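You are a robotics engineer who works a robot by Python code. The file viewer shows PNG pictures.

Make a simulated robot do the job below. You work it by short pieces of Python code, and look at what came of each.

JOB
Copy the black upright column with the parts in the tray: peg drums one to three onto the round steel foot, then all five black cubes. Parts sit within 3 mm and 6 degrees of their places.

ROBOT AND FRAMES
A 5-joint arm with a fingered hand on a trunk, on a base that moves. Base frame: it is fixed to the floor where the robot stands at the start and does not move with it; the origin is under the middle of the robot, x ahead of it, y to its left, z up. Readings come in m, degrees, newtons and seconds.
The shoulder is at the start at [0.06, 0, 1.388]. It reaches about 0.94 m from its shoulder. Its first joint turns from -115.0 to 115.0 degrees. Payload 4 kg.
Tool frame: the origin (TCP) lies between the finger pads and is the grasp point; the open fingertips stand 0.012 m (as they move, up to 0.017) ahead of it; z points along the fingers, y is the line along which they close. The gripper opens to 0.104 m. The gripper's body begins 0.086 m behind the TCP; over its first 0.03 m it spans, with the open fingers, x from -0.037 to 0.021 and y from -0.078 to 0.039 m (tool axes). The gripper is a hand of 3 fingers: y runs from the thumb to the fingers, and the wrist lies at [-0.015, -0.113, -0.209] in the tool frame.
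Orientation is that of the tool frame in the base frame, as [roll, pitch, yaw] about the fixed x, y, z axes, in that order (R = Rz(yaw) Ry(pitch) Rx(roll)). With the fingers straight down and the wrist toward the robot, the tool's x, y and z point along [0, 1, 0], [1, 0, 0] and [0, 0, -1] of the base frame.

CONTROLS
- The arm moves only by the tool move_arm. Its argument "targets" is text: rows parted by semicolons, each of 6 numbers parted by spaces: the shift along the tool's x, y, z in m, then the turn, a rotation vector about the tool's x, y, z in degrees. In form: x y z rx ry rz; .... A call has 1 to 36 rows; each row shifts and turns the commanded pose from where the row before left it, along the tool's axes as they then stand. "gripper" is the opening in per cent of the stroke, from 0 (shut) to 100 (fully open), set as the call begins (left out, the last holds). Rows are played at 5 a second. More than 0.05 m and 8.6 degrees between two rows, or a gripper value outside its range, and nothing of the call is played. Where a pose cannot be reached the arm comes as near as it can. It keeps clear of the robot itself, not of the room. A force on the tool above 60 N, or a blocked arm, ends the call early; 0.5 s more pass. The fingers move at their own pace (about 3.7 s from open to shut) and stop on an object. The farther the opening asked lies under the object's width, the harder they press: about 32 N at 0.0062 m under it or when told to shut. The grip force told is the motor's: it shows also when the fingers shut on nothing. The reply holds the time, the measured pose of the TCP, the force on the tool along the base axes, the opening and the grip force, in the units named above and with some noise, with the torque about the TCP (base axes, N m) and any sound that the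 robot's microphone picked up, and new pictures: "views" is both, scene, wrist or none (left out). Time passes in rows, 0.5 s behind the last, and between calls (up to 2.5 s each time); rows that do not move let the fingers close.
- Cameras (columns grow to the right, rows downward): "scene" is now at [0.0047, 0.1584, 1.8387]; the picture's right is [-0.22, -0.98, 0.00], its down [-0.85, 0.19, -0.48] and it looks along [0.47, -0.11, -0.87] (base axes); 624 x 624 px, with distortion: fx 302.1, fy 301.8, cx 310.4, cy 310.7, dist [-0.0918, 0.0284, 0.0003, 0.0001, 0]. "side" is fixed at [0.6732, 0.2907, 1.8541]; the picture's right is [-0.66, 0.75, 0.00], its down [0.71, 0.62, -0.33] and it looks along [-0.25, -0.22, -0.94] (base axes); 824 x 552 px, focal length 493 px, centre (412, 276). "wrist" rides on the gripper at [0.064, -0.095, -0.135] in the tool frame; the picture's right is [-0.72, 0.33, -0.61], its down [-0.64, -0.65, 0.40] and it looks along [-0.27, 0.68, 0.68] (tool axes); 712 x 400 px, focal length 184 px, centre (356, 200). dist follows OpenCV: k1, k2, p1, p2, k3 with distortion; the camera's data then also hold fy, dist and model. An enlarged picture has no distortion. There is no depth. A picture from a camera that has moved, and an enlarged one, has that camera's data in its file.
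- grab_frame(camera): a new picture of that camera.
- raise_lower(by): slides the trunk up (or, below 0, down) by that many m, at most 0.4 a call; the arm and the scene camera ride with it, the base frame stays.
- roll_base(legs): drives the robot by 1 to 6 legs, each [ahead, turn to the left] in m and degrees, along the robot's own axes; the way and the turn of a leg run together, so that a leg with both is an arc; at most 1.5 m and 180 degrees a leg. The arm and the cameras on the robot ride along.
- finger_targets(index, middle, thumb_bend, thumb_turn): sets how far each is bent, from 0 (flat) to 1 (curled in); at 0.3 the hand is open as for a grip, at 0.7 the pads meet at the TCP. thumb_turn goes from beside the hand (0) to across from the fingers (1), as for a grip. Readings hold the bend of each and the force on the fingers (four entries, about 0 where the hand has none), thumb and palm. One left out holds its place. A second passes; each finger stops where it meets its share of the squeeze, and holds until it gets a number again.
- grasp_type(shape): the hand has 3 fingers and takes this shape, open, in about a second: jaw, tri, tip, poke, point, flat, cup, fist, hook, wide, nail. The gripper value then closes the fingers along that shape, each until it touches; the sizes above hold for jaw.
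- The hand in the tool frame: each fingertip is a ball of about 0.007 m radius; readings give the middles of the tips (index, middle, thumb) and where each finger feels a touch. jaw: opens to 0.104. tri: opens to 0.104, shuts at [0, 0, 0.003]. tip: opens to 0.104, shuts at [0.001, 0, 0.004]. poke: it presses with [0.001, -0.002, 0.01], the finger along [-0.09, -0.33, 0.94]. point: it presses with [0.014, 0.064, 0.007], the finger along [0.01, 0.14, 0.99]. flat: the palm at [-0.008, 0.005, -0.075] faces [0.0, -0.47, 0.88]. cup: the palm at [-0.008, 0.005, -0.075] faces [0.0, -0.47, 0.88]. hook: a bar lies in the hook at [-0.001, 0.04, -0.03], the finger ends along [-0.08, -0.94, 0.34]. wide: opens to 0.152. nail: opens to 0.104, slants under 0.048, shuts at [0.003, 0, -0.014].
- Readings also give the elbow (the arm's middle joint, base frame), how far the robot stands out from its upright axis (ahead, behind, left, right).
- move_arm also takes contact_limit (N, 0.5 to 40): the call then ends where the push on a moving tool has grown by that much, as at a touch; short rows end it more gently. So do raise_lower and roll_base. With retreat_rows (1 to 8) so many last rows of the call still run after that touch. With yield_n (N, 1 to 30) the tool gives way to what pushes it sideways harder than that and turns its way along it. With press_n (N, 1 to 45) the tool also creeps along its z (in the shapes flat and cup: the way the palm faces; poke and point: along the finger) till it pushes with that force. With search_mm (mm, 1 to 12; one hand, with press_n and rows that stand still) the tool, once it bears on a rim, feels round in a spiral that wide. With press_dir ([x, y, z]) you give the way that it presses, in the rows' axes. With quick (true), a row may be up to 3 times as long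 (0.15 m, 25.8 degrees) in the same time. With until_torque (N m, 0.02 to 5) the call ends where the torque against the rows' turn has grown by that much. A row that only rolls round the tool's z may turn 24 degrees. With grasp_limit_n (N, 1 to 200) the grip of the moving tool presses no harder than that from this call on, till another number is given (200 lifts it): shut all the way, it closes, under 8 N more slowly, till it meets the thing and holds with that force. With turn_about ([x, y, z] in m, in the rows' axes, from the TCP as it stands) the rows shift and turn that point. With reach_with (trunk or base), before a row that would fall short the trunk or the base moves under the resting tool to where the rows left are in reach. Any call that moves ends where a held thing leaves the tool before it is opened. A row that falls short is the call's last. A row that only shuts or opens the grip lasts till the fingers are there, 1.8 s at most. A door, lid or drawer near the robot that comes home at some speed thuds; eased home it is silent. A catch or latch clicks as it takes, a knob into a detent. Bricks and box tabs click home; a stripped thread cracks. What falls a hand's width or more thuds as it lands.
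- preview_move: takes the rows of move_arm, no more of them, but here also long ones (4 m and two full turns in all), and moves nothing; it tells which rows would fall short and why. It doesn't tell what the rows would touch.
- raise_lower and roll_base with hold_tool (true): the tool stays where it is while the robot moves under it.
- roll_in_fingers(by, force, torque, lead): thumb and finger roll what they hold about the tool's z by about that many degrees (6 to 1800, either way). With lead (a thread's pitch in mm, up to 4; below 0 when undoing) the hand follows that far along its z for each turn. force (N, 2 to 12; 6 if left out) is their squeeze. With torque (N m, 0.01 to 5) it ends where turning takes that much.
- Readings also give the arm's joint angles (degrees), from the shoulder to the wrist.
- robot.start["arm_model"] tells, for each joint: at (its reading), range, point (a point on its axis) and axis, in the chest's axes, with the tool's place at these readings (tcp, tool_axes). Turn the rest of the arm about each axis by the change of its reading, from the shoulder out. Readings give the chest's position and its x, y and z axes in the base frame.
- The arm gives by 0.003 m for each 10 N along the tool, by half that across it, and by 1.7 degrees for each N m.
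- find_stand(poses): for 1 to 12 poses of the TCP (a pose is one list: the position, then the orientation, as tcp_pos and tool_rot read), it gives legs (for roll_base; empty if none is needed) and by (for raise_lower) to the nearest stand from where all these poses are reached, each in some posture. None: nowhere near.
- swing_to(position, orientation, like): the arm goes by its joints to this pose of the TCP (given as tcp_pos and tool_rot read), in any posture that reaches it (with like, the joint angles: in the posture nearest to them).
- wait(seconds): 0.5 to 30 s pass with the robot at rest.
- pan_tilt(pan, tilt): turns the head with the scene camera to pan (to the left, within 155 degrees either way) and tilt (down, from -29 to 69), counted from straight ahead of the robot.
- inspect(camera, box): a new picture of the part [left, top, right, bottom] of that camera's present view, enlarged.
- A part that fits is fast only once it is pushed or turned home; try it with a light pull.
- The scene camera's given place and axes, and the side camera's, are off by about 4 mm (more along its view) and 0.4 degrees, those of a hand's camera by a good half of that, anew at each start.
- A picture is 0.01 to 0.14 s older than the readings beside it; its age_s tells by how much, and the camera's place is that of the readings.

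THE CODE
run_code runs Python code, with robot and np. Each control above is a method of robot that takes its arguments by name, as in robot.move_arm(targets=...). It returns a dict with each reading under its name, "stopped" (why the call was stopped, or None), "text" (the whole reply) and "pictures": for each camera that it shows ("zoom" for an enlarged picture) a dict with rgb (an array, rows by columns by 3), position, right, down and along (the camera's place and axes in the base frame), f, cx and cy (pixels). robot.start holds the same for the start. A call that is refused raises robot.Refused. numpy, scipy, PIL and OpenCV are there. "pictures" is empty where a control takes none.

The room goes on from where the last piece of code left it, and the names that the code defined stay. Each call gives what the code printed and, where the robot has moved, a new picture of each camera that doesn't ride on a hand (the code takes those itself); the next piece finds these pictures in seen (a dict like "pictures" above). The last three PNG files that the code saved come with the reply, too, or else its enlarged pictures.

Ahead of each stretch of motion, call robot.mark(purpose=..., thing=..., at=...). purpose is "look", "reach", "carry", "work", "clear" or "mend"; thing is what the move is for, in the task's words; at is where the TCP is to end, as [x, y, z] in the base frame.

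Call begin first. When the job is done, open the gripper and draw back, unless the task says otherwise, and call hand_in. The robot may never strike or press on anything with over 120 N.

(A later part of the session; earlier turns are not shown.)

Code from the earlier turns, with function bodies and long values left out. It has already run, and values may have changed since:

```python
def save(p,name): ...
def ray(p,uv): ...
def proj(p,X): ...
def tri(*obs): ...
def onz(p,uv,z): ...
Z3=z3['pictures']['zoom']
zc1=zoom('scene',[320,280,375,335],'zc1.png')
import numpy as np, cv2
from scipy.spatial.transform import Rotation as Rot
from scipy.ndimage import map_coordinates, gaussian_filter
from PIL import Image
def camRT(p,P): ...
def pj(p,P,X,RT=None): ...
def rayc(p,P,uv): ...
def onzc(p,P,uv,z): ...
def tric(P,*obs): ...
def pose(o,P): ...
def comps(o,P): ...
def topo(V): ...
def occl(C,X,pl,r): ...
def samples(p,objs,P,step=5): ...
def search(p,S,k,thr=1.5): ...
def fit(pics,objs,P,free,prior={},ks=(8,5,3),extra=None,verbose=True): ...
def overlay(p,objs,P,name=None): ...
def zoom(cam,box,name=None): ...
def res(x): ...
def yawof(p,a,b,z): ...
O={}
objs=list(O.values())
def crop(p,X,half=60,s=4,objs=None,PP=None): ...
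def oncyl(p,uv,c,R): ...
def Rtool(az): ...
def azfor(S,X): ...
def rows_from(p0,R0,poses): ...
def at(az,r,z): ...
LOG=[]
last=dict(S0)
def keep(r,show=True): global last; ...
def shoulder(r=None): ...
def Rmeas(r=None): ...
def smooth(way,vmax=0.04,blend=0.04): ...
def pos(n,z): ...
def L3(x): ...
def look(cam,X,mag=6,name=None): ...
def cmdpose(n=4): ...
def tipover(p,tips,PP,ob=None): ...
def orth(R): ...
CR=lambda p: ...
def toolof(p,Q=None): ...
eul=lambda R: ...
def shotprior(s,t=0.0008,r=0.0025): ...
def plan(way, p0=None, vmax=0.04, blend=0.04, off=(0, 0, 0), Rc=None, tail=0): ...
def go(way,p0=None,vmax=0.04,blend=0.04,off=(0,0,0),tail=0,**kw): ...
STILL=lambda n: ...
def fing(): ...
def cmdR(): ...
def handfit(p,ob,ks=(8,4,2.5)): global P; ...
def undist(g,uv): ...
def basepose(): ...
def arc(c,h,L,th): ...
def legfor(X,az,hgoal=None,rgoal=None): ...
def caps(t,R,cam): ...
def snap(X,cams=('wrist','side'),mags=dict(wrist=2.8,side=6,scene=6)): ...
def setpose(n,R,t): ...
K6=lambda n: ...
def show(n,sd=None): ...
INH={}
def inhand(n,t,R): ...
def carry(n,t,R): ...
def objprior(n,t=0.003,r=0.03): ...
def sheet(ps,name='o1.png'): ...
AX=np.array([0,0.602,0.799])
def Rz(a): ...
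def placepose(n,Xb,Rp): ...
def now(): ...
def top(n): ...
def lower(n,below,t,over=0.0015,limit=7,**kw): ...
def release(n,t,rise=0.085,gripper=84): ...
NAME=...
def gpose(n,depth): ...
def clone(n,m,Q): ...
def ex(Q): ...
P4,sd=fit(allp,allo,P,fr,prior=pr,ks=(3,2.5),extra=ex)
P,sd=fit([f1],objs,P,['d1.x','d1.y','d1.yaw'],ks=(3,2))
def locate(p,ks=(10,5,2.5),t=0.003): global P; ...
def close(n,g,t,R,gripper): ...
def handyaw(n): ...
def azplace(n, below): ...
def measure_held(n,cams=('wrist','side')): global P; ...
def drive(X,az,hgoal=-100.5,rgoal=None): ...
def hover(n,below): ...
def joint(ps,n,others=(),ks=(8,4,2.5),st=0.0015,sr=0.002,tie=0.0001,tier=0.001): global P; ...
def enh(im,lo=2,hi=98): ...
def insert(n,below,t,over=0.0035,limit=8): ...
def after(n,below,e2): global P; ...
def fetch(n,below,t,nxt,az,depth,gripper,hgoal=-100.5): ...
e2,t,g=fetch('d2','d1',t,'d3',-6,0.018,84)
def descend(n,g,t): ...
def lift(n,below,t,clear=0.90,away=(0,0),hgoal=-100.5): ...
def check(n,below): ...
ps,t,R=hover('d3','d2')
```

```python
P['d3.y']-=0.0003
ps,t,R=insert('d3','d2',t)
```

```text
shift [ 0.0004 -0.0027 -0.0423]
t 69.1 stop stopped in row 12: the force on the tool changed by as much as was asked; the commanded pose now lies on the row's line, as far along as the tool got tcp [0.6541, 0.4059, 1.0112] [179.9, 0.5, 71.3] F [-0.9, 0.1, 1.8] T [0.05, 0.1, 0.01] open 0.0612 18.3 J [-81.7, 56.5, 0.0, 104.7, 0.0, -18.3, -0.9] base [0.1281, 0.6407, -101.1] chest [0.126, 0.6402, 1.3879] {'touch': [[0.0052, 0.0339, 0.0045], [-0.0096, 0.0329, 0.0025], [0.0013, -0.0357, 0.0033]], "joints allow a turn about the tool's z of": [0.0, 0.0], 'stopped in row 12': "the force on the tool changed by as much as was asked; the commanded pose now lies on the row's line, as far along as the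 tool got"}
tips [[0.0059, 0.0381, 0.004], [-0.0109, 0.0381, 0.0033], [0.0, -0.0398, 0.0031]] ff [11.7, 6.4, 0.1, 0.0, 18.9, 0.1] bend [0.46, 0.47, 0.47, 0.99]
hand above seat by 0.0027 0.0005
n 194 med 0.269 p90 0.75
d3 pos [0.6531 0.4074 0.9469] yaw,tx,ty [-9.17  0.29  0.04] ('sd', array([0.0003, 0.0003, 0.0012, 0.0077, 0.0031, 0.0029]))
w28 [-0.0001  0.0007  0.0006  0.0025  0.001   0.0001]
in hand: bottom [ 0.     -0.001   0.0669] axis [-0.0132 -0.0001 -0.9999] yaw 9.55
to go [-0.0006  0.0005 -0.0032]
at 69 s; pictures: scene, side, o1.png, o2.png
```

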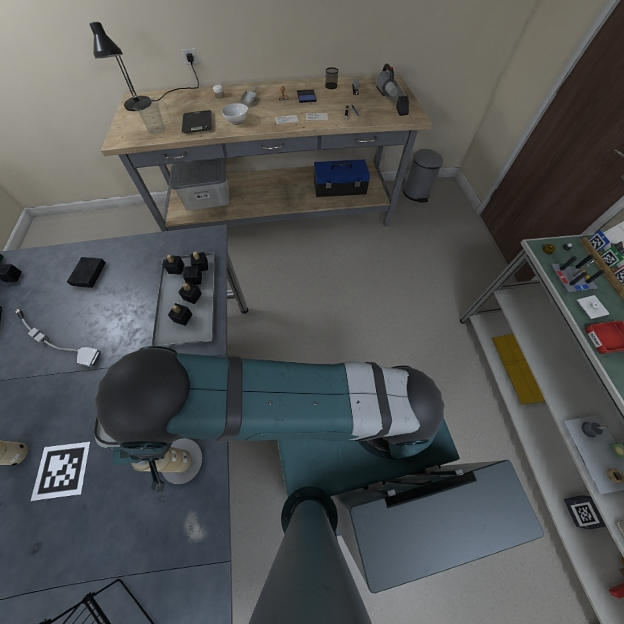

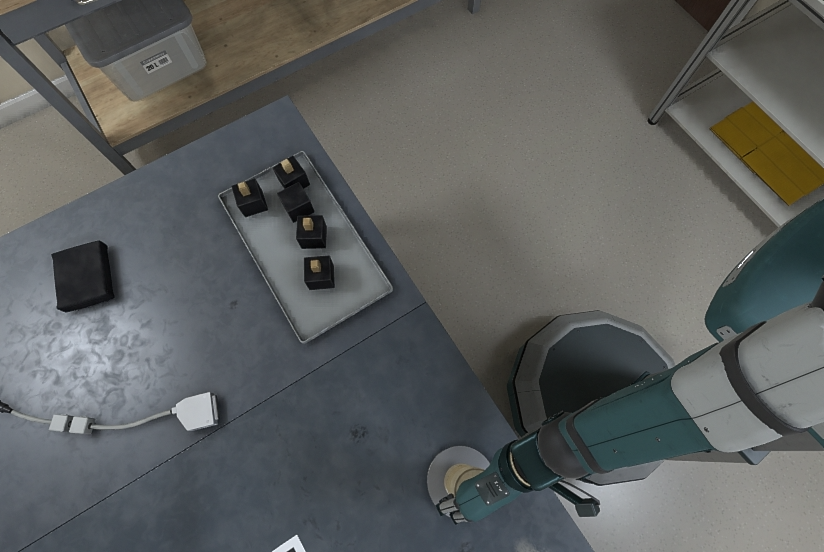

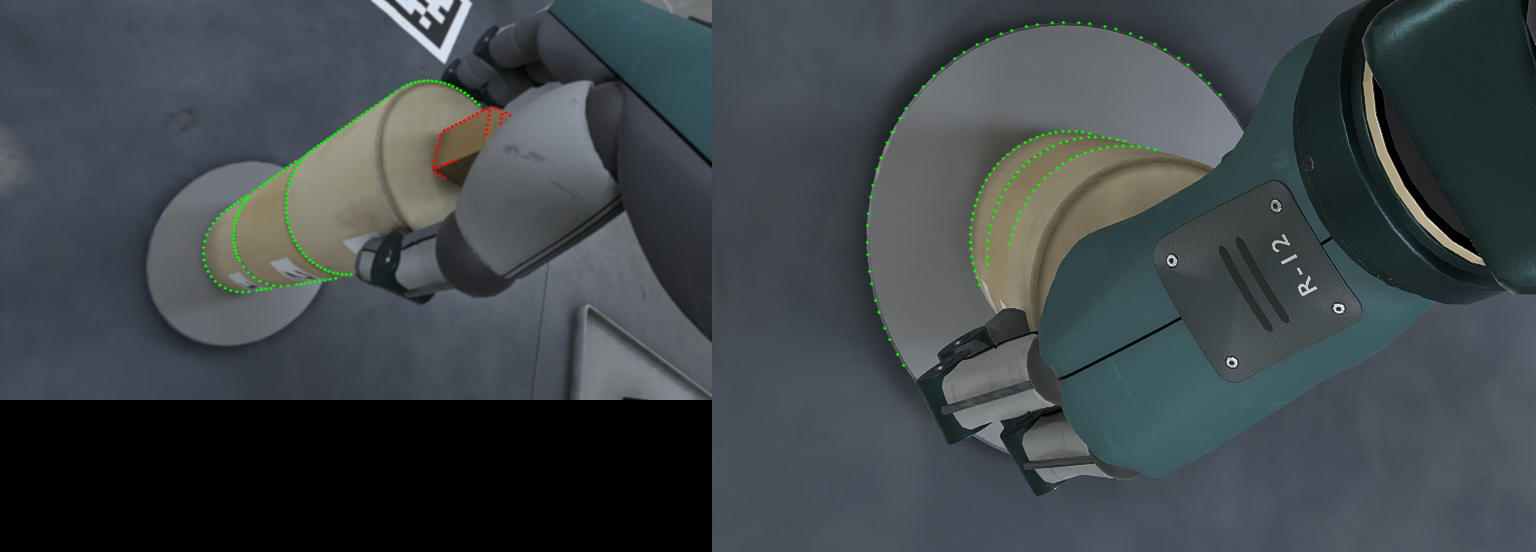

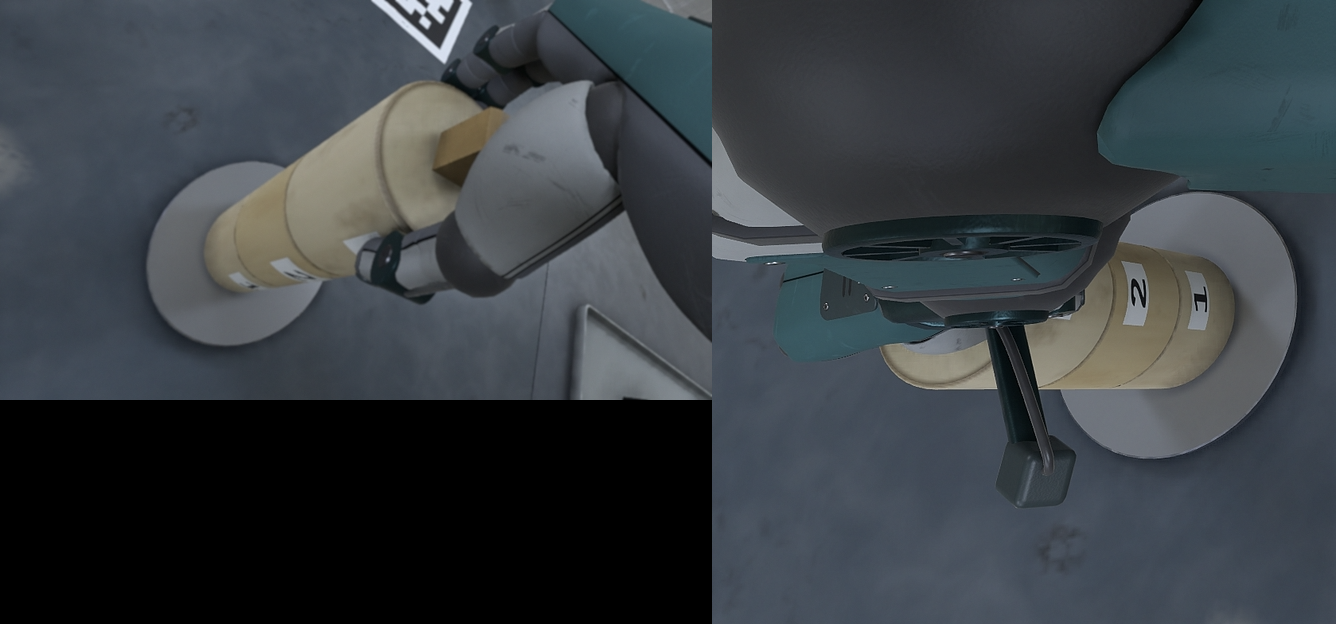

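```python
w6=look('wrist',top('d2')[0]+[-0.02,0.025,-0.02],6,'o1.png')
s9=look('scene',top('d2')[0]+[-0.03,0.01,-0.04],14,'o2.png')
ps[2]['caps']=[];ps[2]['mask']=[[(0,0),(624,0),(624,198),(480,196),(425,225),(400,262),(378,285),(378,318),(318,330),(345,425),(380,440),(375,505),(320,515),(305,450),(270,338),(250,355),(185,350),(165,345),(60,370),(0,370)]]
carry('d3',*toolof(ps[0],P))
t,R=joint(ps,'d3',tie=0.0005,tier=0.01,ks=(5,3,2));print('to go',(top('d2')[0]-pose(O['d3'],P)[1]).round(4))
sheet(ps[2:],'o3.png')
```

```text
n 568 med 0.251 p90 1.19
d3 pos [0.6529 0.4076 0.9456] yaw,tx,ty [-9.04  0.13  0.06] ('sd', array([0.0002, 0.0001, 0.0005, 0.0074, 0.0024, 0.0024]))
w28 [-0.0002  0.0012 -0.0009  0.0013  0.0008  0.0001]
s28 [-0.0003 -0.0016  0.0015  0.002  -0.0011 -0.0012]
to go [-0.0004  0.0003 -0.0019]
at 69 s; pictures: o1.png, o2.png, o3.png
```

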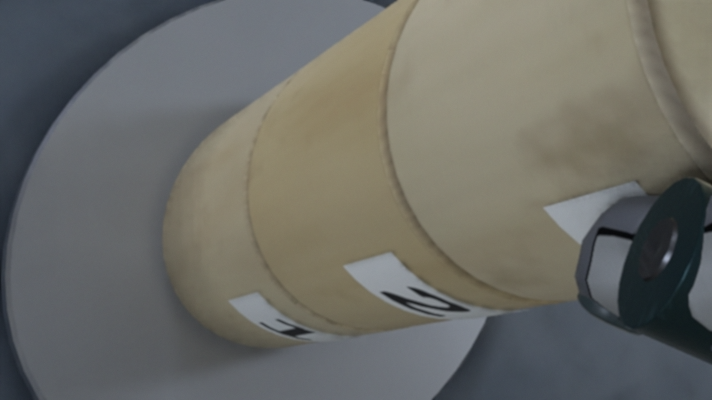

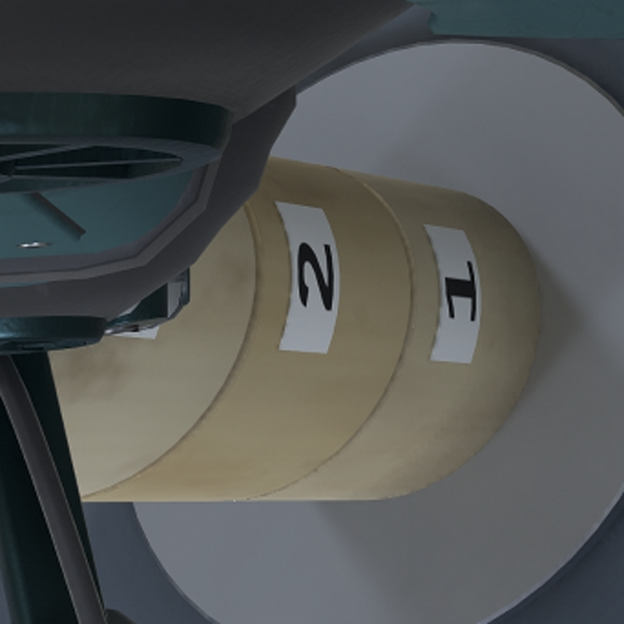

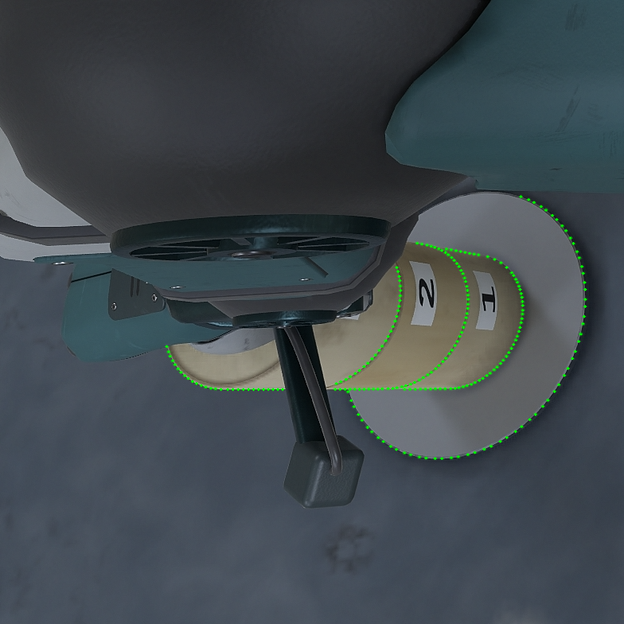

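```python
def gpose(n,depth): 
    X=top(n)[0]-[0,0,depth];return X+(0.0012 if n[0]=='d' else 0.0003)*Rtool(azfor(shoulder(),X))[:,0]
P['cB.yaw']-=np.pi/2
tr=look('side',pos('cB',0.81)+[0,-0.04,0],3.4)
Q,sd=fit([tr],objs,P,[n+'.'+a for n in ('cA','cB','cC','cD','cE') for a in ('x','y','yaw')],ks=(4,2.5))
for n in ('cA','cB','cC','cD','cE'):print(n,round(Q[n+'.x']-P[n+'.x'],4),round(Q[n+'.y']-P[n+'.y'],4),np.degrees([Q[n+'.yaw'],P[n+'.yaw']]).round(1))
e2,t,g=fetch('d3','d2',t,'cA',np.degrees(P['cA.yaw']),0.018,75)
go([g+[0,0,0.11],g+[0,0,0.07]],p0=t,vmax=0.04,gripper=75)
f1=after('d3','d2',e2)
ps=snap(g,('wrist','side'),dict(wrist=2.4,side=6));t,R=locate(ps[0]);print('off',R.T@(g-t));sheet(ps)
s9=look('scene',top('d2')[0],5,'o3.png');s9['shot']='s%d'%len(LOG)
```

```text
n 509 med 0.044 p90 0.28
cA -0.0002 0.0004 [-43.4 -42.7]
cB 0.0 -0.0 [-47.4 -47.3]
cC 0.0001 -0.0001 [-17.5 -17.7]
cD 0.0001 0.0 [-13.6 -13.4]
cE 0.0 0.0 [-28.3 -28.2]
t 72.3 stop None tcp [0.6532, 0.4054, 1.0965] [179.8, 0.4, 71.3] F [-0.4, -0.2, -0.6] T [-0.02, 0.04, 0.01] open 0.0887 0.0 J [-81.8, 43.8, 0.0, 110.0, 0.0, -10.9, -0.9] base [0.1281, 0.6407, -101.1] chest [0.1262, 0.6401, 1.3879] {"joints allow a turn about the tool's z of": [0.0, 0.0]}
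leg [0.2977 0.6863] ends (array([0.0702, 0.3477]), np.float64(-100.5), np.float64(0.6193909911493618)) J1 57.78661743148488
t 74.4 stop None tcp [0.5987, 0.1111, 1.0964] [179.8, 0.6, 72.1] F [-0.2, 0.5, 0.8] T [-0.01, -0.01, 0.02] open 0.0887 0.1 J [-81.8, 43.8, 0.0, 110.0, 0.0, -11.0, -0.9] base [0.072, 0.3419, -100.7] chest [0.0696, 0.3389, 1.3894] {}
went 1.037832233032303 stand (array([0.0696, 0.3389]), np.float64(-100.49189432197568)) az -42.07 wanted -42.71 r 0.614
t 77.1 stop None tcp [0.5254, -0.1223, 0.8754] [-179.8, 0.1, 48.1] F [-0.4, -0.5, -1.0] T [0.04, -0.01, 0.04] open 0.075 0.1 J [-58.5, 81.4, 0.0, 77.4, 0.0, -15.6, -0.1] base [0.0721, 0.3421, -100.7] chest [0.068, 0.3393, 1.3881] {"joints allow a turn about the tool's z of": [0.0, 0.0]}
n 380 med 0.25 p90 0.79
d3 pos [0.6528 0.408  0.9437] yaw,tx,ty [-9.72  0.    0.  ] 
n 648 med 0.233 p90 0.81
free fit: off seat [ 0.0004 -0.0002  0.0026] sd z 0.0006 yaw,tilt [-9.52  0.01  0.02]
n 266 med 0.267 p90 0.75
w31 [-0.0002  0.0007  0.0002  0.0025 -0.     -0.0012]
off [ 0.0002 -0.0019  0.0679]
at 77 s; pictures: scene, side, o2.png, o1.png, o3.png
```

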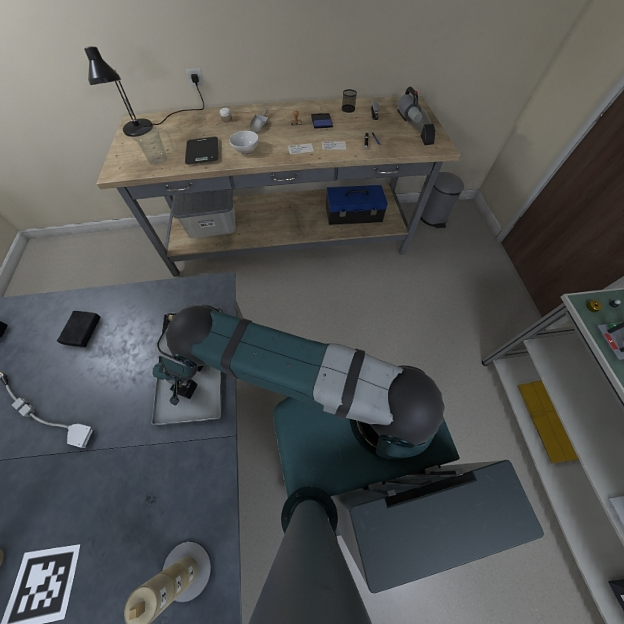

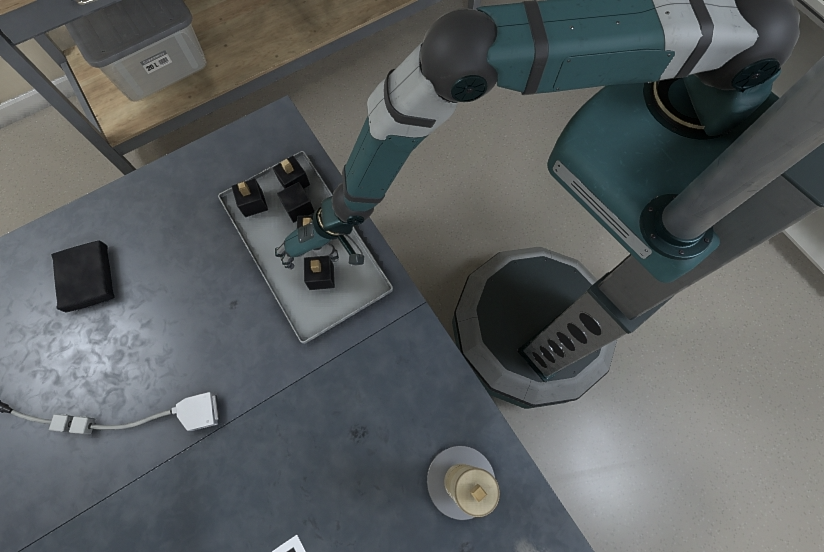

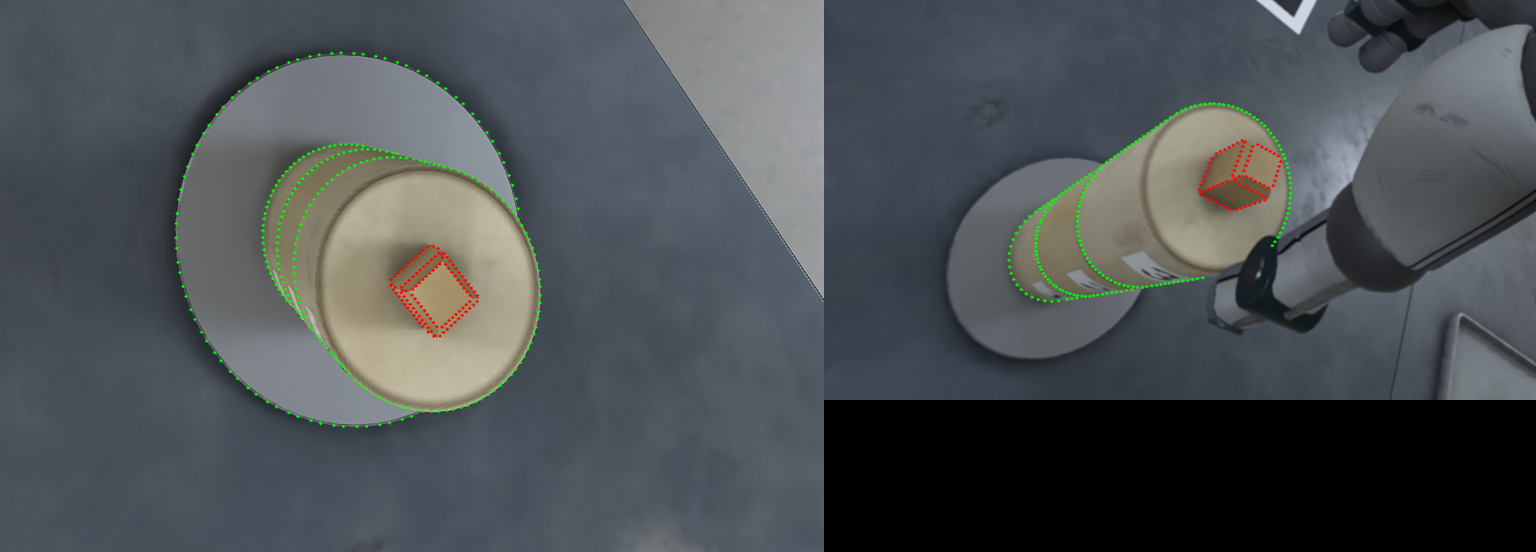

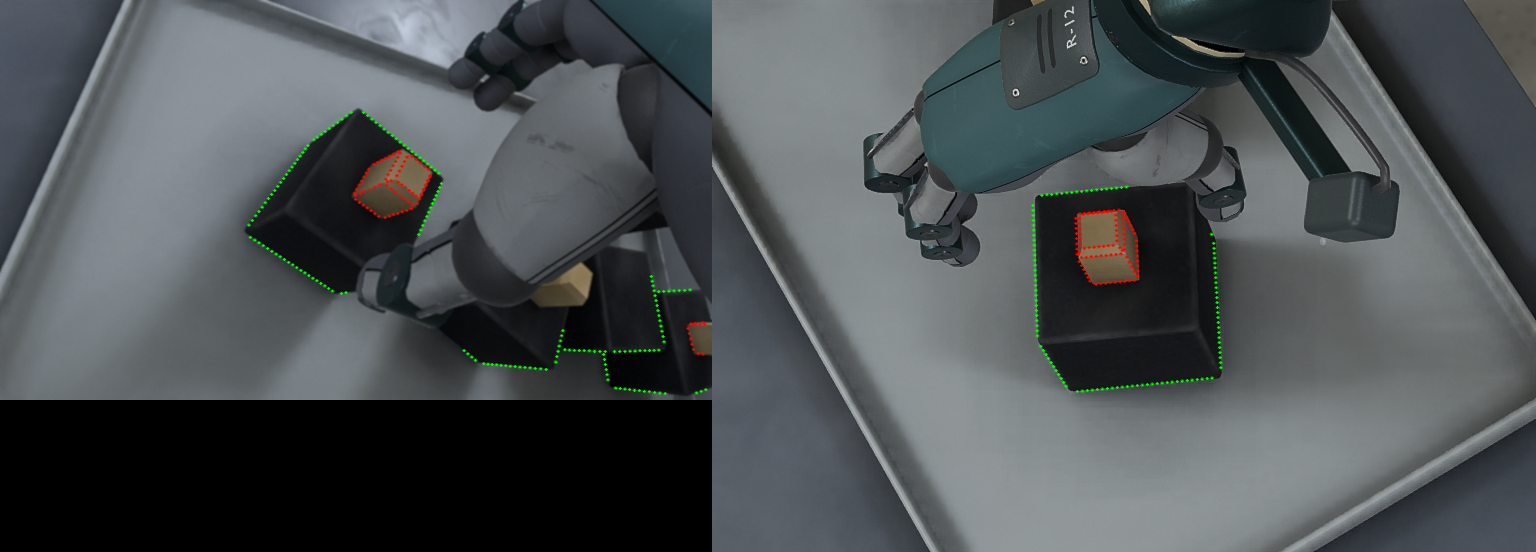

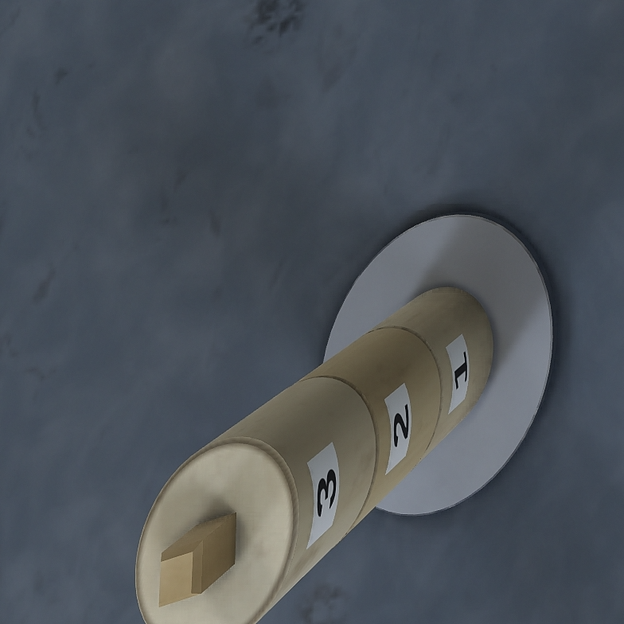

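```python
s10=look('scene',top('d2')[0]+[-0.02,-0.01,-0.03],9,'o3.png');s10['shot']=s9['shot']
pr=shotprior(s9['shot'],0.0012,0.002)
Q,sd=fit([s9,f1],objs,P,list(pr)+['d1.z','d2.z','d3.z','d3.x','d3.y'],prior=pr,ks=(8,4,2.5))
print([round(Q[k],4) for k in ('d1.z','d2.z','d3.z')],[round(sd[k],4) for k in ('d1.z','d2.z','d3.z')],np.array([Q[k] for k in pr]))
def unwrap(p,Q,c,yaw,zs,angs,R=0.035):
    A,Z=np.meshgrid(np.radians(angs)+yaw,zs);X=np.stack([c[0]+R*np.cos(A),c[1]+R*np.sin(A),Z],-1).reshape(-1,3);u=pj(p,Q,X)-0.5
    return np.stack([map_coordinates(np.asarray(p['rgb'],float)[...,k],[u[:,1],u[:,0]],order=1) for k in range(3)],-1).reshape(len(zs),len(angs),3)
def labelz(p,Q,c,yaw,z0):
    zs=np.arange(z0+0.03,z0+0.078,0.0001);im=unwrap(p,Q,c,yaw,zs,np.r_[159:165:0.5,195:201:0.5])[...,2].mean(1);gq=np.gradient(gaussian_filter(im,5));return zs[gq.argmax()].round(4),zs[gq.argmin()].round(4)
for n in ('d1','d2','d3'):print(n,labelz(s10,Q,(Q[n+'.x'],Q[n+'.y']),Q[n+'.yaw'],P[n+'.z']))
for n,p in (('d1t',Z3),('d2',zc1),('d3',zc1)):print('tray',n,np.array(labelz(p,P4,(P4[n+'.x'],P4[n+'.y']),P4[n+'.yaw'],P4['ztray']))-P4['ztray'])
zs=np.arange(1.04,0.765,-0.0003)
Image.fromarray(enh(unwrap(s10,Q,(0.6526,0.408),Q['d2.yaw'],zs,np.arange(130,280,0.4)))).save('o1.png')
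```

```text
n 805 med 0.229 p90 0.7
[np.float64(0.7731), np.float64(0.8564), np.float64(0.9453)] [np.float64(0.0005), np.float64(0.0004), np.float64(0.0004)] [ 0.0002 -0.0003  0.0008  0.0002 -0.0008 -0.0005]
d1 (np.float64(0.8159), np.float64(0.8421))
d2 (np.float64(0.9025), np.float64(0.9285))
d3 (np.float64(0.9878), np.float64(1.0139))
tray d1t [0.0435 0.0696]
tray d2 [0.0432 0.0692]
tray d3 [0.0433 0.0691]
at 77 s; pictures: o3.png, o1.png
```

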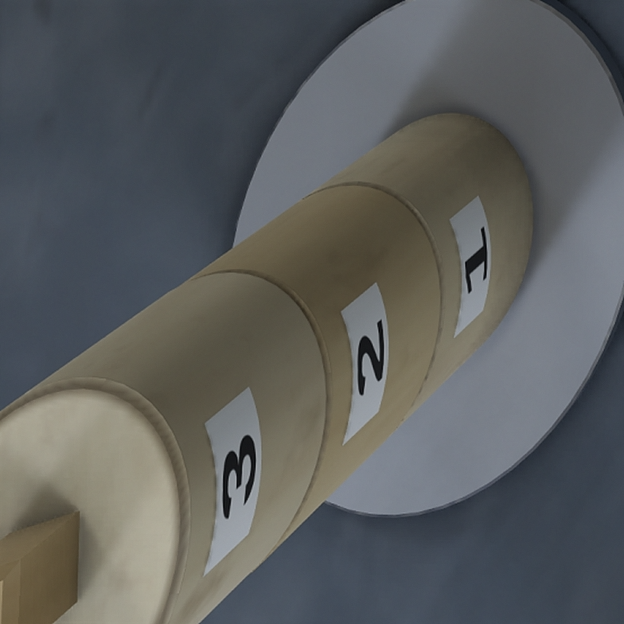

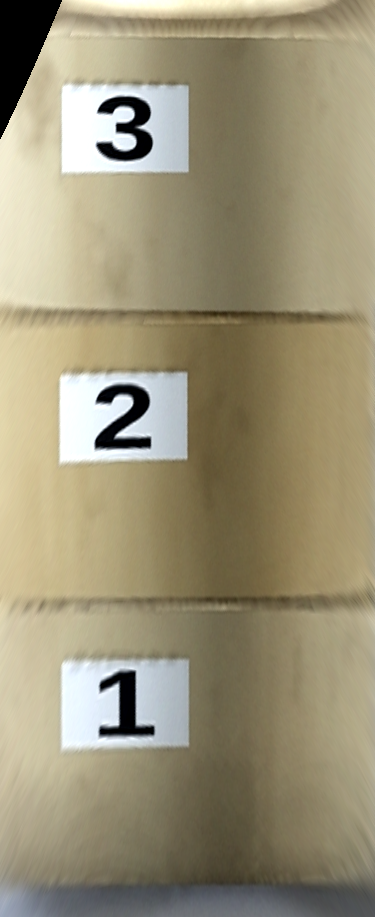

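```python
P['dh']=0.0856;P['d1.z']=0.7733;P['d2.z']=0.859;P['d3.z']=0.9448
P,sd=fit([f1],objs,P,['d3.x','d3.y','d3.yaw'],ks=(3,2));show('d3')
P,sd=fit([ps[1]],objs,P,['cA.x','cA.y','cA.yaw'],ks=(4,2));show('cA')
t,R=locate(ps[0]);g=gpose('cA',0.018)
t,R=descend('cA',g,t)
t,R=close('cA',g,t,R,45);I0=INH['cA']
assert last['finger_force']>12 and last['opening']>0.048
lift('cA','d3',t,clear=0.875)
ps,t,R=measure_held('cA');sheet(ps)
```

```text
n 378 med 0.235 p90 0.75
d3 pos [0.6529 0.4078 0.9448] yaw,tx,ty [-9.66  0.    0.  ] 
n 209 med 0.042 p90 0.28
cA pos [ 0.5248 -0.1191  0.7663] yaw,tx,ty [-43.42   0.     0.  ] 
n 271 med 0.217 p90 0.53
w31 [-0.0005  0.001   0.0001  0.002   0.0002  0.0003]
t 78.5 stop None tcp [0.5218, -0.1188, 0.8093] [-179.8, -0.1, 48.1] F [-0.7, -0.1, 0.1] T [-0.02, 0.02, 0.01] open 0.075 0.1 J [-58.6, 92.3, 0.0, 66.7, 0.0, -15.8, 0.0] base [0.0721, 0.3421, -100.7] chest [0.0681, 0.3393, 1.3881] {"joints allow a turn about the tool's z of": [0.0, 0.0]}
n 169 med 0.258 p90 0.52
w32 [-0.0003  0.0003 -0.0009  0.0007  0.0004  0.0015]
off [-0.0002  0.0022  0.0019]
t 79.5 stop None tcp [0.5227, -0.1198, 0.8087] [-179.8, 0.1, 48.0] F [-0.6, 0.5, 0.3] T [-0.01, 0.03, 0.0] open 0.0544 20.5 J [-58.5, 92.8, 0.0, 65.9, 0.0, -15.5, -0.1] base [0.0721, 0.3421, -100.7] chest [0.068, 0.3393, 1.3881] {'mean force': [-0.07, -0.17, 0.37], 'touch': [[0.0061, 0.031, 0.0039], [-0.011, 0.0309, 0.003], [-0.0003, -0.029, 0.0036]], "joints allow a turn about the tool's z of": [0.0, 0.0]}
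tips [[0.0058, 0.0351, 0.0039], [-0.0111, 0.0359, 0.0032], [0.0006, -0.0344, 0.0033]] ff [10.9, 5.6, 0.0, 0.0, 16.5, 0.0] bend [0.48, 0.48, 0.51, 1.0]
n 176 med 0.224 p90 0.56
w33 [-0.0003 -0.0002 -0.0009  0.0006 -0.0001 -0.0001]
in hand: bottom [0.0002 0.0006 0.0418] axis [ 0.0002 -0.0063 -1.    ] yaw -1.42
leg [-0.1956  0.0267] ends (array([0.1037, 0.5316]), np.float64(-100.5), np.float64(0.5638436288191537)) J1 92.27952018895019
carry pose [0.6171 0.2152 1.1342]
t 83.0 stop None tcp [0.6185, 0.2126, 1.1339] [179.8, 0.1, 81.8] F [-1.1, -0.2, 0.0] T [0.0, 0.0, 0.02] open 0.0526 20.3 J [-92.2, 38.3, 0.0, 111.5, 0.0, -6.9, -0.2] base [0.0721, 0.3421, -100.7] chest [0.0682, 0.3394, 1.3881] {'touch': [[0.0063, 0.0302, 0.0045], [-0.0108, 0.0299, 0.0038], [0.0002, -0.0295, 0.0037]], "joints allow a turn about the tool's z of": [0.0, 0.0]}
tips [[0.0052, 0.034, 0.0038], [-0.0114, 0.0343, 0.004], [0.0006, -0.0344, 0.0033]] ff [12.1, 7.2, 0.0, 0.0, 19.2, 0.0] bend [0.49, 0.49, 0.5, 1.0]
n 197 med 0.03 p90 0.51
cA pos [0.6191 0.2147 1.094 ] yaw,tx,ty [-9.32 -0.11 -0.67] ('sd', array([0.0001, 0.0001, 0.001 , 0.0021, 0.0024, 0.0021]))
in hand: bottom [-0.0002 -0.0002  0.0417] axis [-0.0011 -0.0127 -0.9999] yaw -1.18
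at 83 s; pictures: scene, side, o1.png
```

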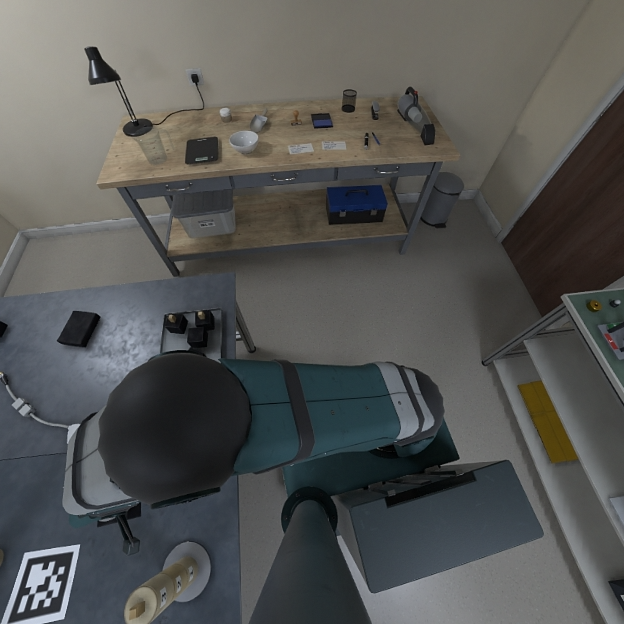

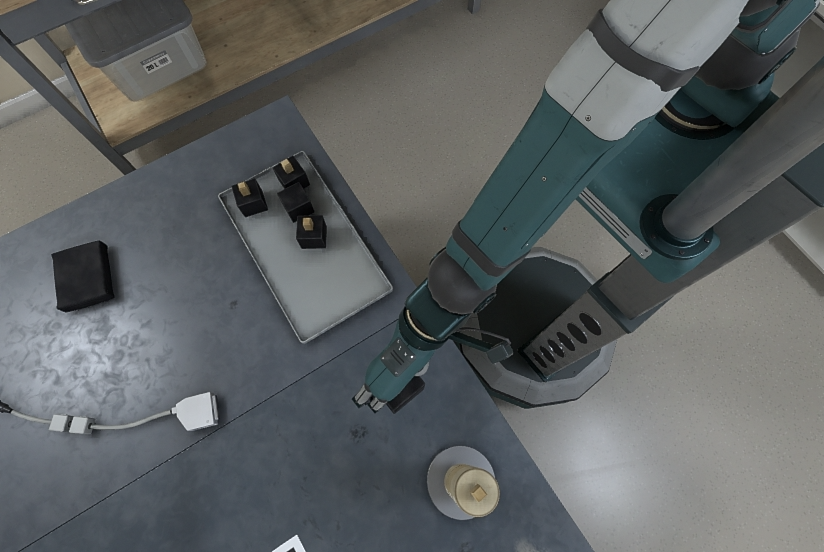

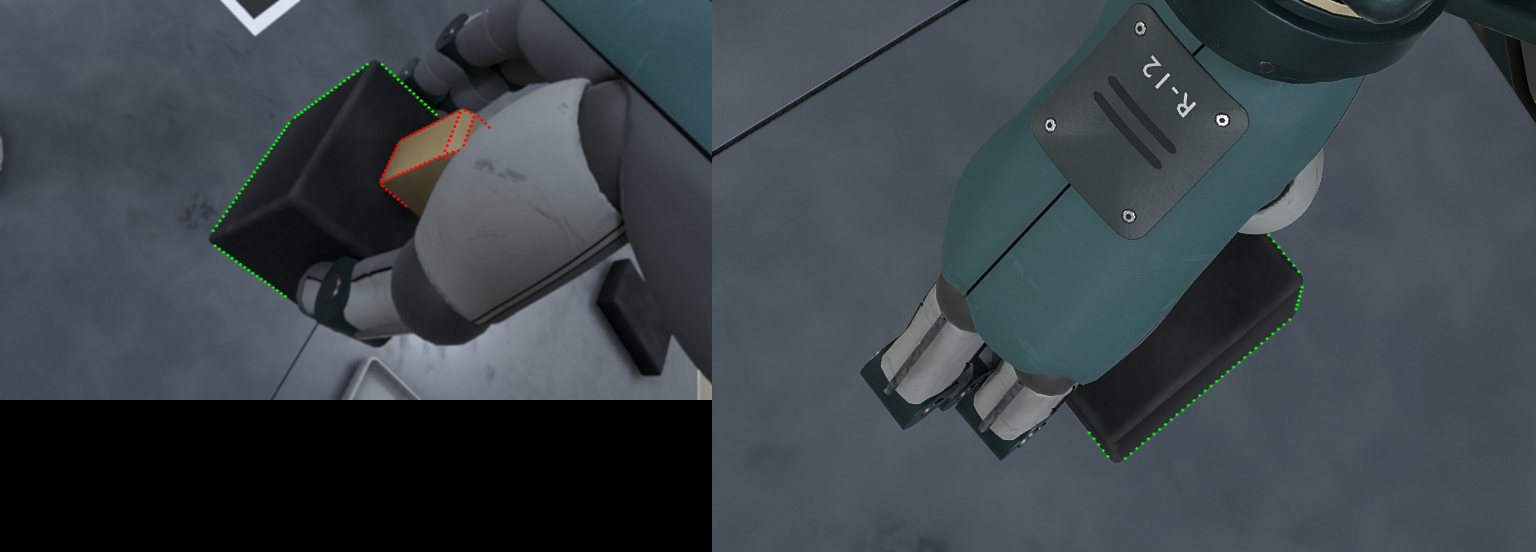

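```python
def yawgoal(below): return 0.4*P[below+'.yaw']+0.6*P['ft.yaw']
def azplace(n,below): return np.degrees(yawgoal(below))-handyaw(n)+np.degrees(INH[n][0][0,2])*0.799/0.602
def hover(n,below):
    Xb,Rp=top(below);pl,off=placepose(n,Xb,Rz(yawgoal(below)));t,R=now();t=(t+np.array(last['tcp_pos']))/2
    go([pl+[0,0,0.042]],p0=t,off=off,vmax=0.015)
    return check(n,below)
drive(top('d3')[0],azplace('cA','d3'))
ps,t,R=hover('cA','d3')
```

```text
leg [-0.1948  0.0324] ends (array([0.1037, 0.5309]), np.float64(-100.5), np.float64(0.5637012188559295)) J1 92.34677697578195
t 84.4 stop None tcp [0.6544, 0.4075, 1.1354] [180.0, 0.4, 81.8] F [0.5, 1.3, -0.1] T [-0.02, -0.01, -0.01] open 0.0515 20.8 J [-92.2, 38.3, 0.0, 111.4, 0.0, -6.8, -0.2] base [0.1041, 0.5322, -100.5] chest [0.1051, 0.5357, 1.3875] {'touch': [[0.005, 0.0301, 0.0043], [-0.0113, 0.0297, 0.0038], [-0.002, -0.0294, 0.0032]]}
went 1.03384098598763 stand (array([0.1051, 0.5357]), np.float64(-100.51547292716711)) az -8.66 wanted -8.15 r 0.563
wanted [ 0.73 -0.07 -0.56] left over [ 0.    0.23 -0.17]
t 85.3 stop None tcp [0.6536, 0.4059, 1.1128] [-179.5, 0.2, 81.8] F [-0.8, -0.9, 0.0] T [-0.02, 0.01, 0.04] open 0.051 19.7 J [-92.1, 41.3, 0.0, 110.5, 0.0, -8.3, -0.3] base [0.104, 0.5322, -100.5] chest [0.1045, 0.5317, 1.3879] {'touch': [[0.0057, 0.0299, 0.0036], [-0.0104, 0.0308, 0.004], [-0.0011, -0.0302, 0.0026]], "joints allow a turn about the tool's z of": [0.0, 0.0]}
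cA pos [0.6533 0.4064 1.0722] yaw,tx,ty [-9.43 -0.11 -0.13] 
n 263 med 0.291 p90 0.68
cA pos [0.6527 0.4059 1.0716] yaw,tx,ty [-8.45 -0.83  0.52] ('sd', array([0.0003, 0.0002, 0.0008, 0.0037, 0.0022, 0.0027]))
w36 [ 0.0003  0.0004 -0.0006 -0.0001  0.0009 -0.0001]
to go [ 0.0002  0.0019 -0.0412] yaw diff 1.21
n 463 med 0.25 p90 0.75
cA pos [0.653  0.406  1.0714] yaw,tx,ty [-8.26 -0.88  0.51] ('sd', array([0.0001, 0.0001, 0.0005, 0.0021, 0.002 , 0.0024]))
w36 [ 0.0006  0.0005 -0.0009 -0.0007  0.0017  0.0009]
to go [-0.0001  0.0018 -0.041 ] yaw diff 1.4
in hand: bottom [-0.0011 -0.0007  0.0416] axis [ 0.0128 -0.0051 -0.9999] yaw -0.06
at 85 s; pictures: scene, side, o1.png, o2.png
```

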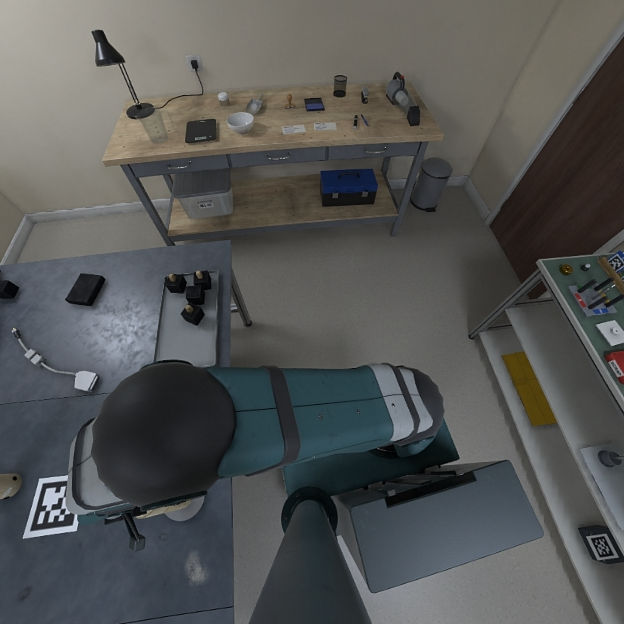

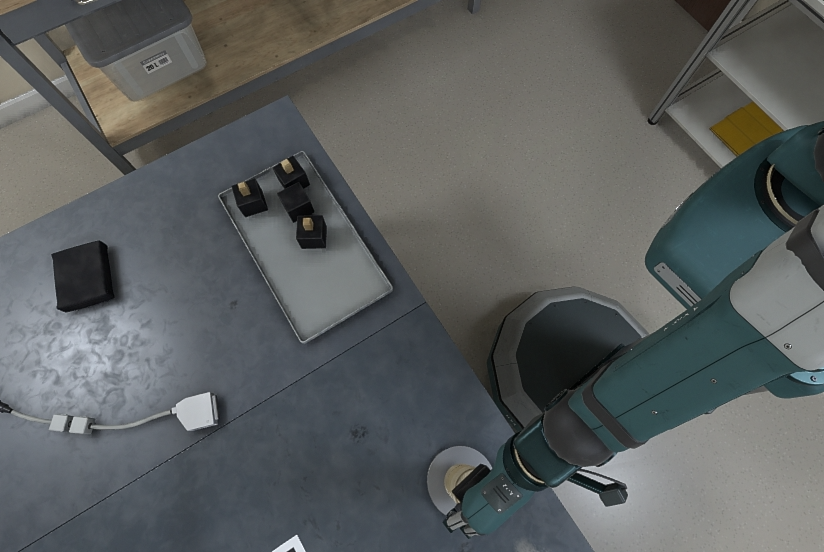

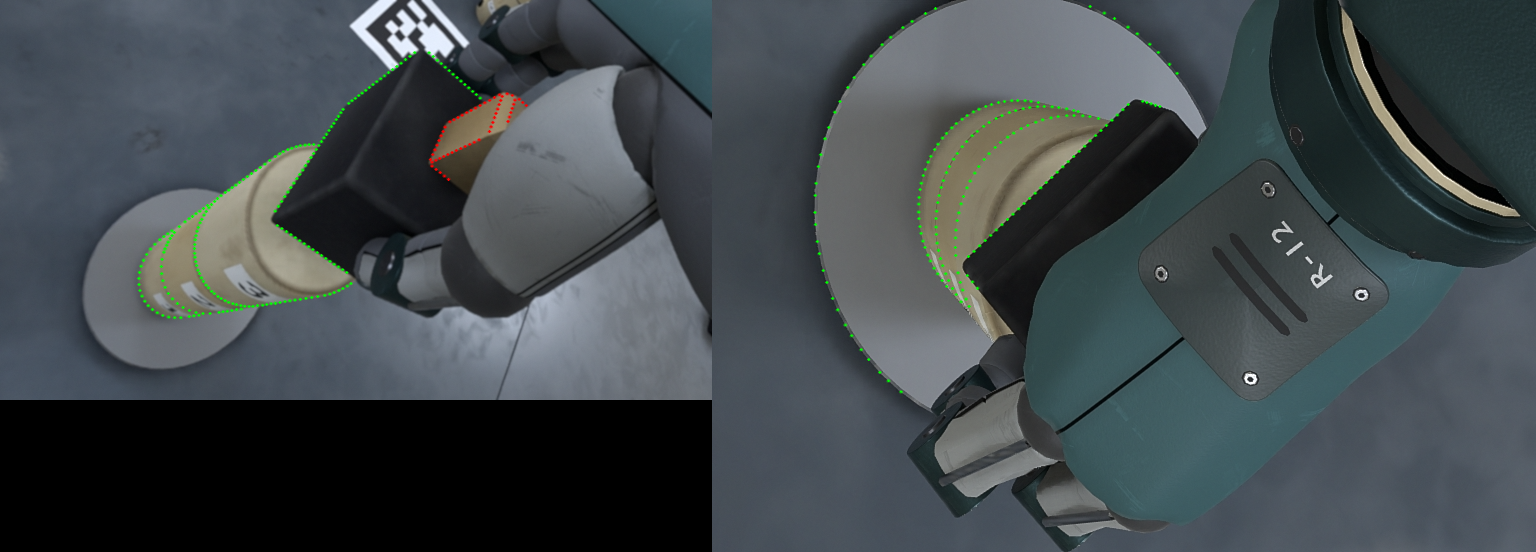

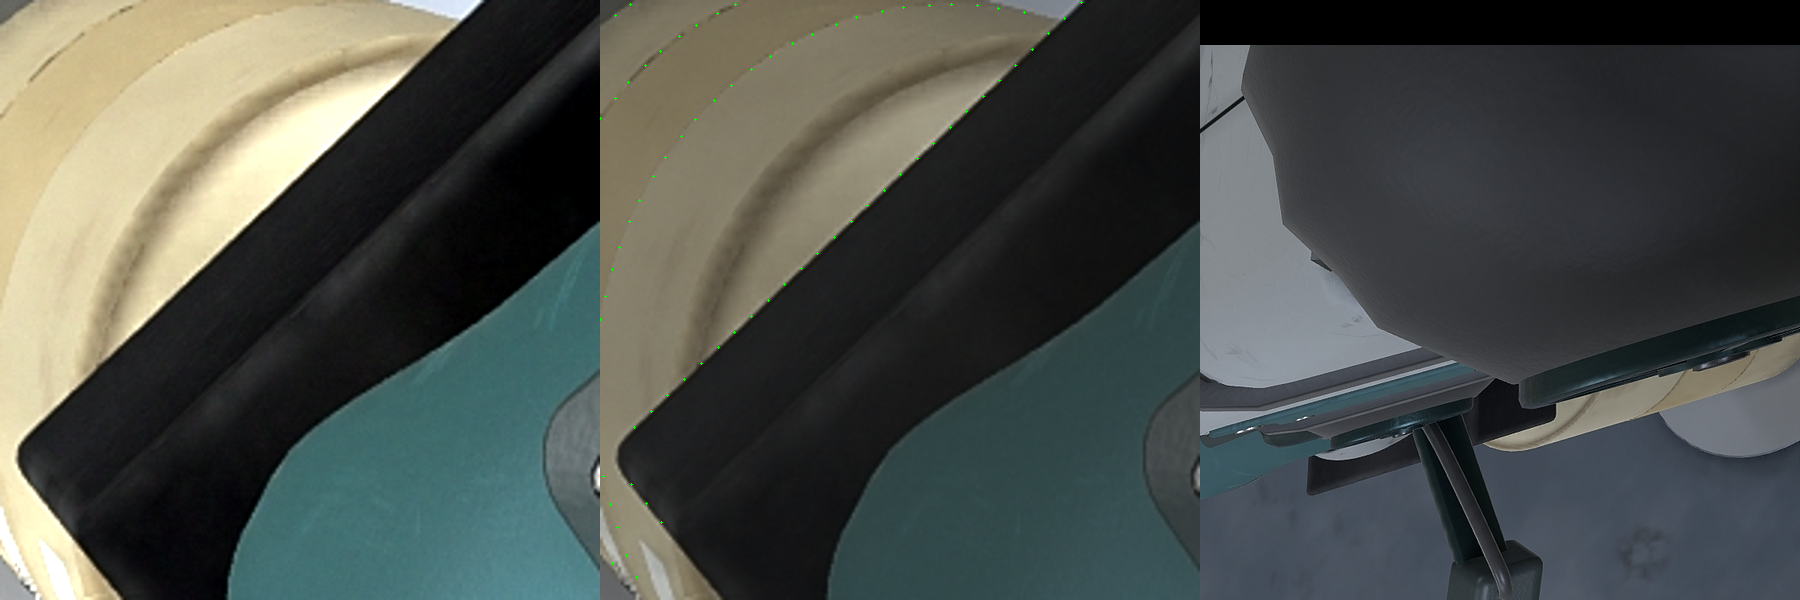

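```python
def lower(n,below,t,R,over=0.003,limit=7):
    Xb,_=top(below);Rd=Rz(yawgoal(below))@INH[n][0].T;S=shoulder()
    p1=Xb-Rd@INH[n][1];Rn=Rz(np.radians(azfor(S,p1)-azfor(S,t)))@R
    o=Rot.from_matrix(Rn.T@Rd).as_rotvec(degrees=True);d=np.array([o[0],0,0])+AX*(AX@o)
    if np.linalg.norm(d)<0.6:d=d*0
    Rn=Rn@Rot.from_rotvec(d,degrees=True).as_matrix();p1=Xb-Rn@INH[n][1];h=t[2]-p1[2]
    print('turn',d.round(2),'left',(o-d).round(2),'shift',(p1-t).round(4));assert h>0.0355 and np.linalg.norm((p1-t)[:2])<0.008
    dv=Rot.from_matrix(R.T@Rn).as_rotvec();A=p1+[0,0,0.036]
    ps=[(t+(A-t)*[q,q,w],R@Rot.from_rotvec(dv*q).as_matrix()) for q,w in ((0.65,0.35),(1,1))]
    ps+=[(p1+[0,0,z],Rn) for z in (0.033,0.029,0.0245,0.0197,0.0149,0.0101,0.0053,0.001,-over)]
    return keep(robot.move_arm(targets=rows_from(t,R,ps),contact_limit=limit))
def insert(n,below,t,R,over=0.003,limit=7):
    z0=t[2]+top(below)[0][2]-P[n+'.z']
    lower(n,below,t,R,over=over,limit=limit);fing()
    tn,Rn=now();print('hand above seat by',round(tn[2]-z0,4),round(last['tcp_pos'][2]-z0,4))
    ps=snap(np.array(last['tcp_pos'])-[0,0,0.05],('wrist','side','scene'),dict(wrist=2.6,side=6,scene=6));carry(n,*toolof(ps[0]));ps[0]['skip']=('ft',)
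    t,R=joint(ps[:2],n,tie=0.0005,tier=0.01);inhand(n,t,R);print('to go',(top(below)[0]-pose(O[n],P)[1]).round(4))
    sheet(ps[:2]);w6=look('wrist',top(below)[0]+[-0.015,0.02,-0.005],5)
    Image.fromarray((255*(np.asarray(w6['rgb'])/255.)**0.6).astype(np.uint8)).save('o2.png');return ps,t,R
ps,t,R=insert('cA','d3',t,R)
```

```text
turn [-0.39  0.87  1.16] left [ 0.    0.08 -0.06] shift [-0.0004  0.0012 -0.0409]
t 88.0 stop None tcp [0.6541, 0.4058, 1.0723] [-179.9, -0.5, 80.8] F [1.2, 1.2, 5.9] T [-0.02, -0.02, 0.01] open 0.0511 20.4 J [-92.1, 47.3, 0.0, 109.3, 0.0, -13.5, 0.9] base [0.104, 0.5321, -100.5] chest [0.1042, 0.5323, 1.3884] {'touch': [[0.0058, 0.0298, 0.0039], [-0.0111, 0.0292, 0.0042], [-0.0008, -0.0301, 0.0022]], "joints allow a turn about the tool's z of": [0.0, 0.0]}
tips [[0.0064, 0.0342, 0.0039], [-0.0114, 0.0343, 0.004], [-0.0002, -0.0355, 0.0031]] ff [12.4, 6.7, 0.1, 0.0, 19.4, 0.0] bend [0.49, 0.49, 0.52, 1.0]
hand above seat by 0.0009 0.0003
n 467 med 0.25 p90 0.84
cA pos [0.6528 0.4073 1.0295] yaw,tx,ty [-9.89  0.01  0.04] ('sd', array([0.0002, 0.0001, 0.0005, 0.0022, 0.0025, 0.0028]))
w37 [-0.0007  0.0018 -0.0018 -0.0012  0.0017 -0.0002]
in hand: bottom [-0.0005 -0.0007  0.0415] axis [ 0.008  -0.0035 -1.    ] yaw -0.68
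to go [0.0001 0.0005 0.0009]
at 88 s; pictures: scene, side, o1.png, o2.png
```

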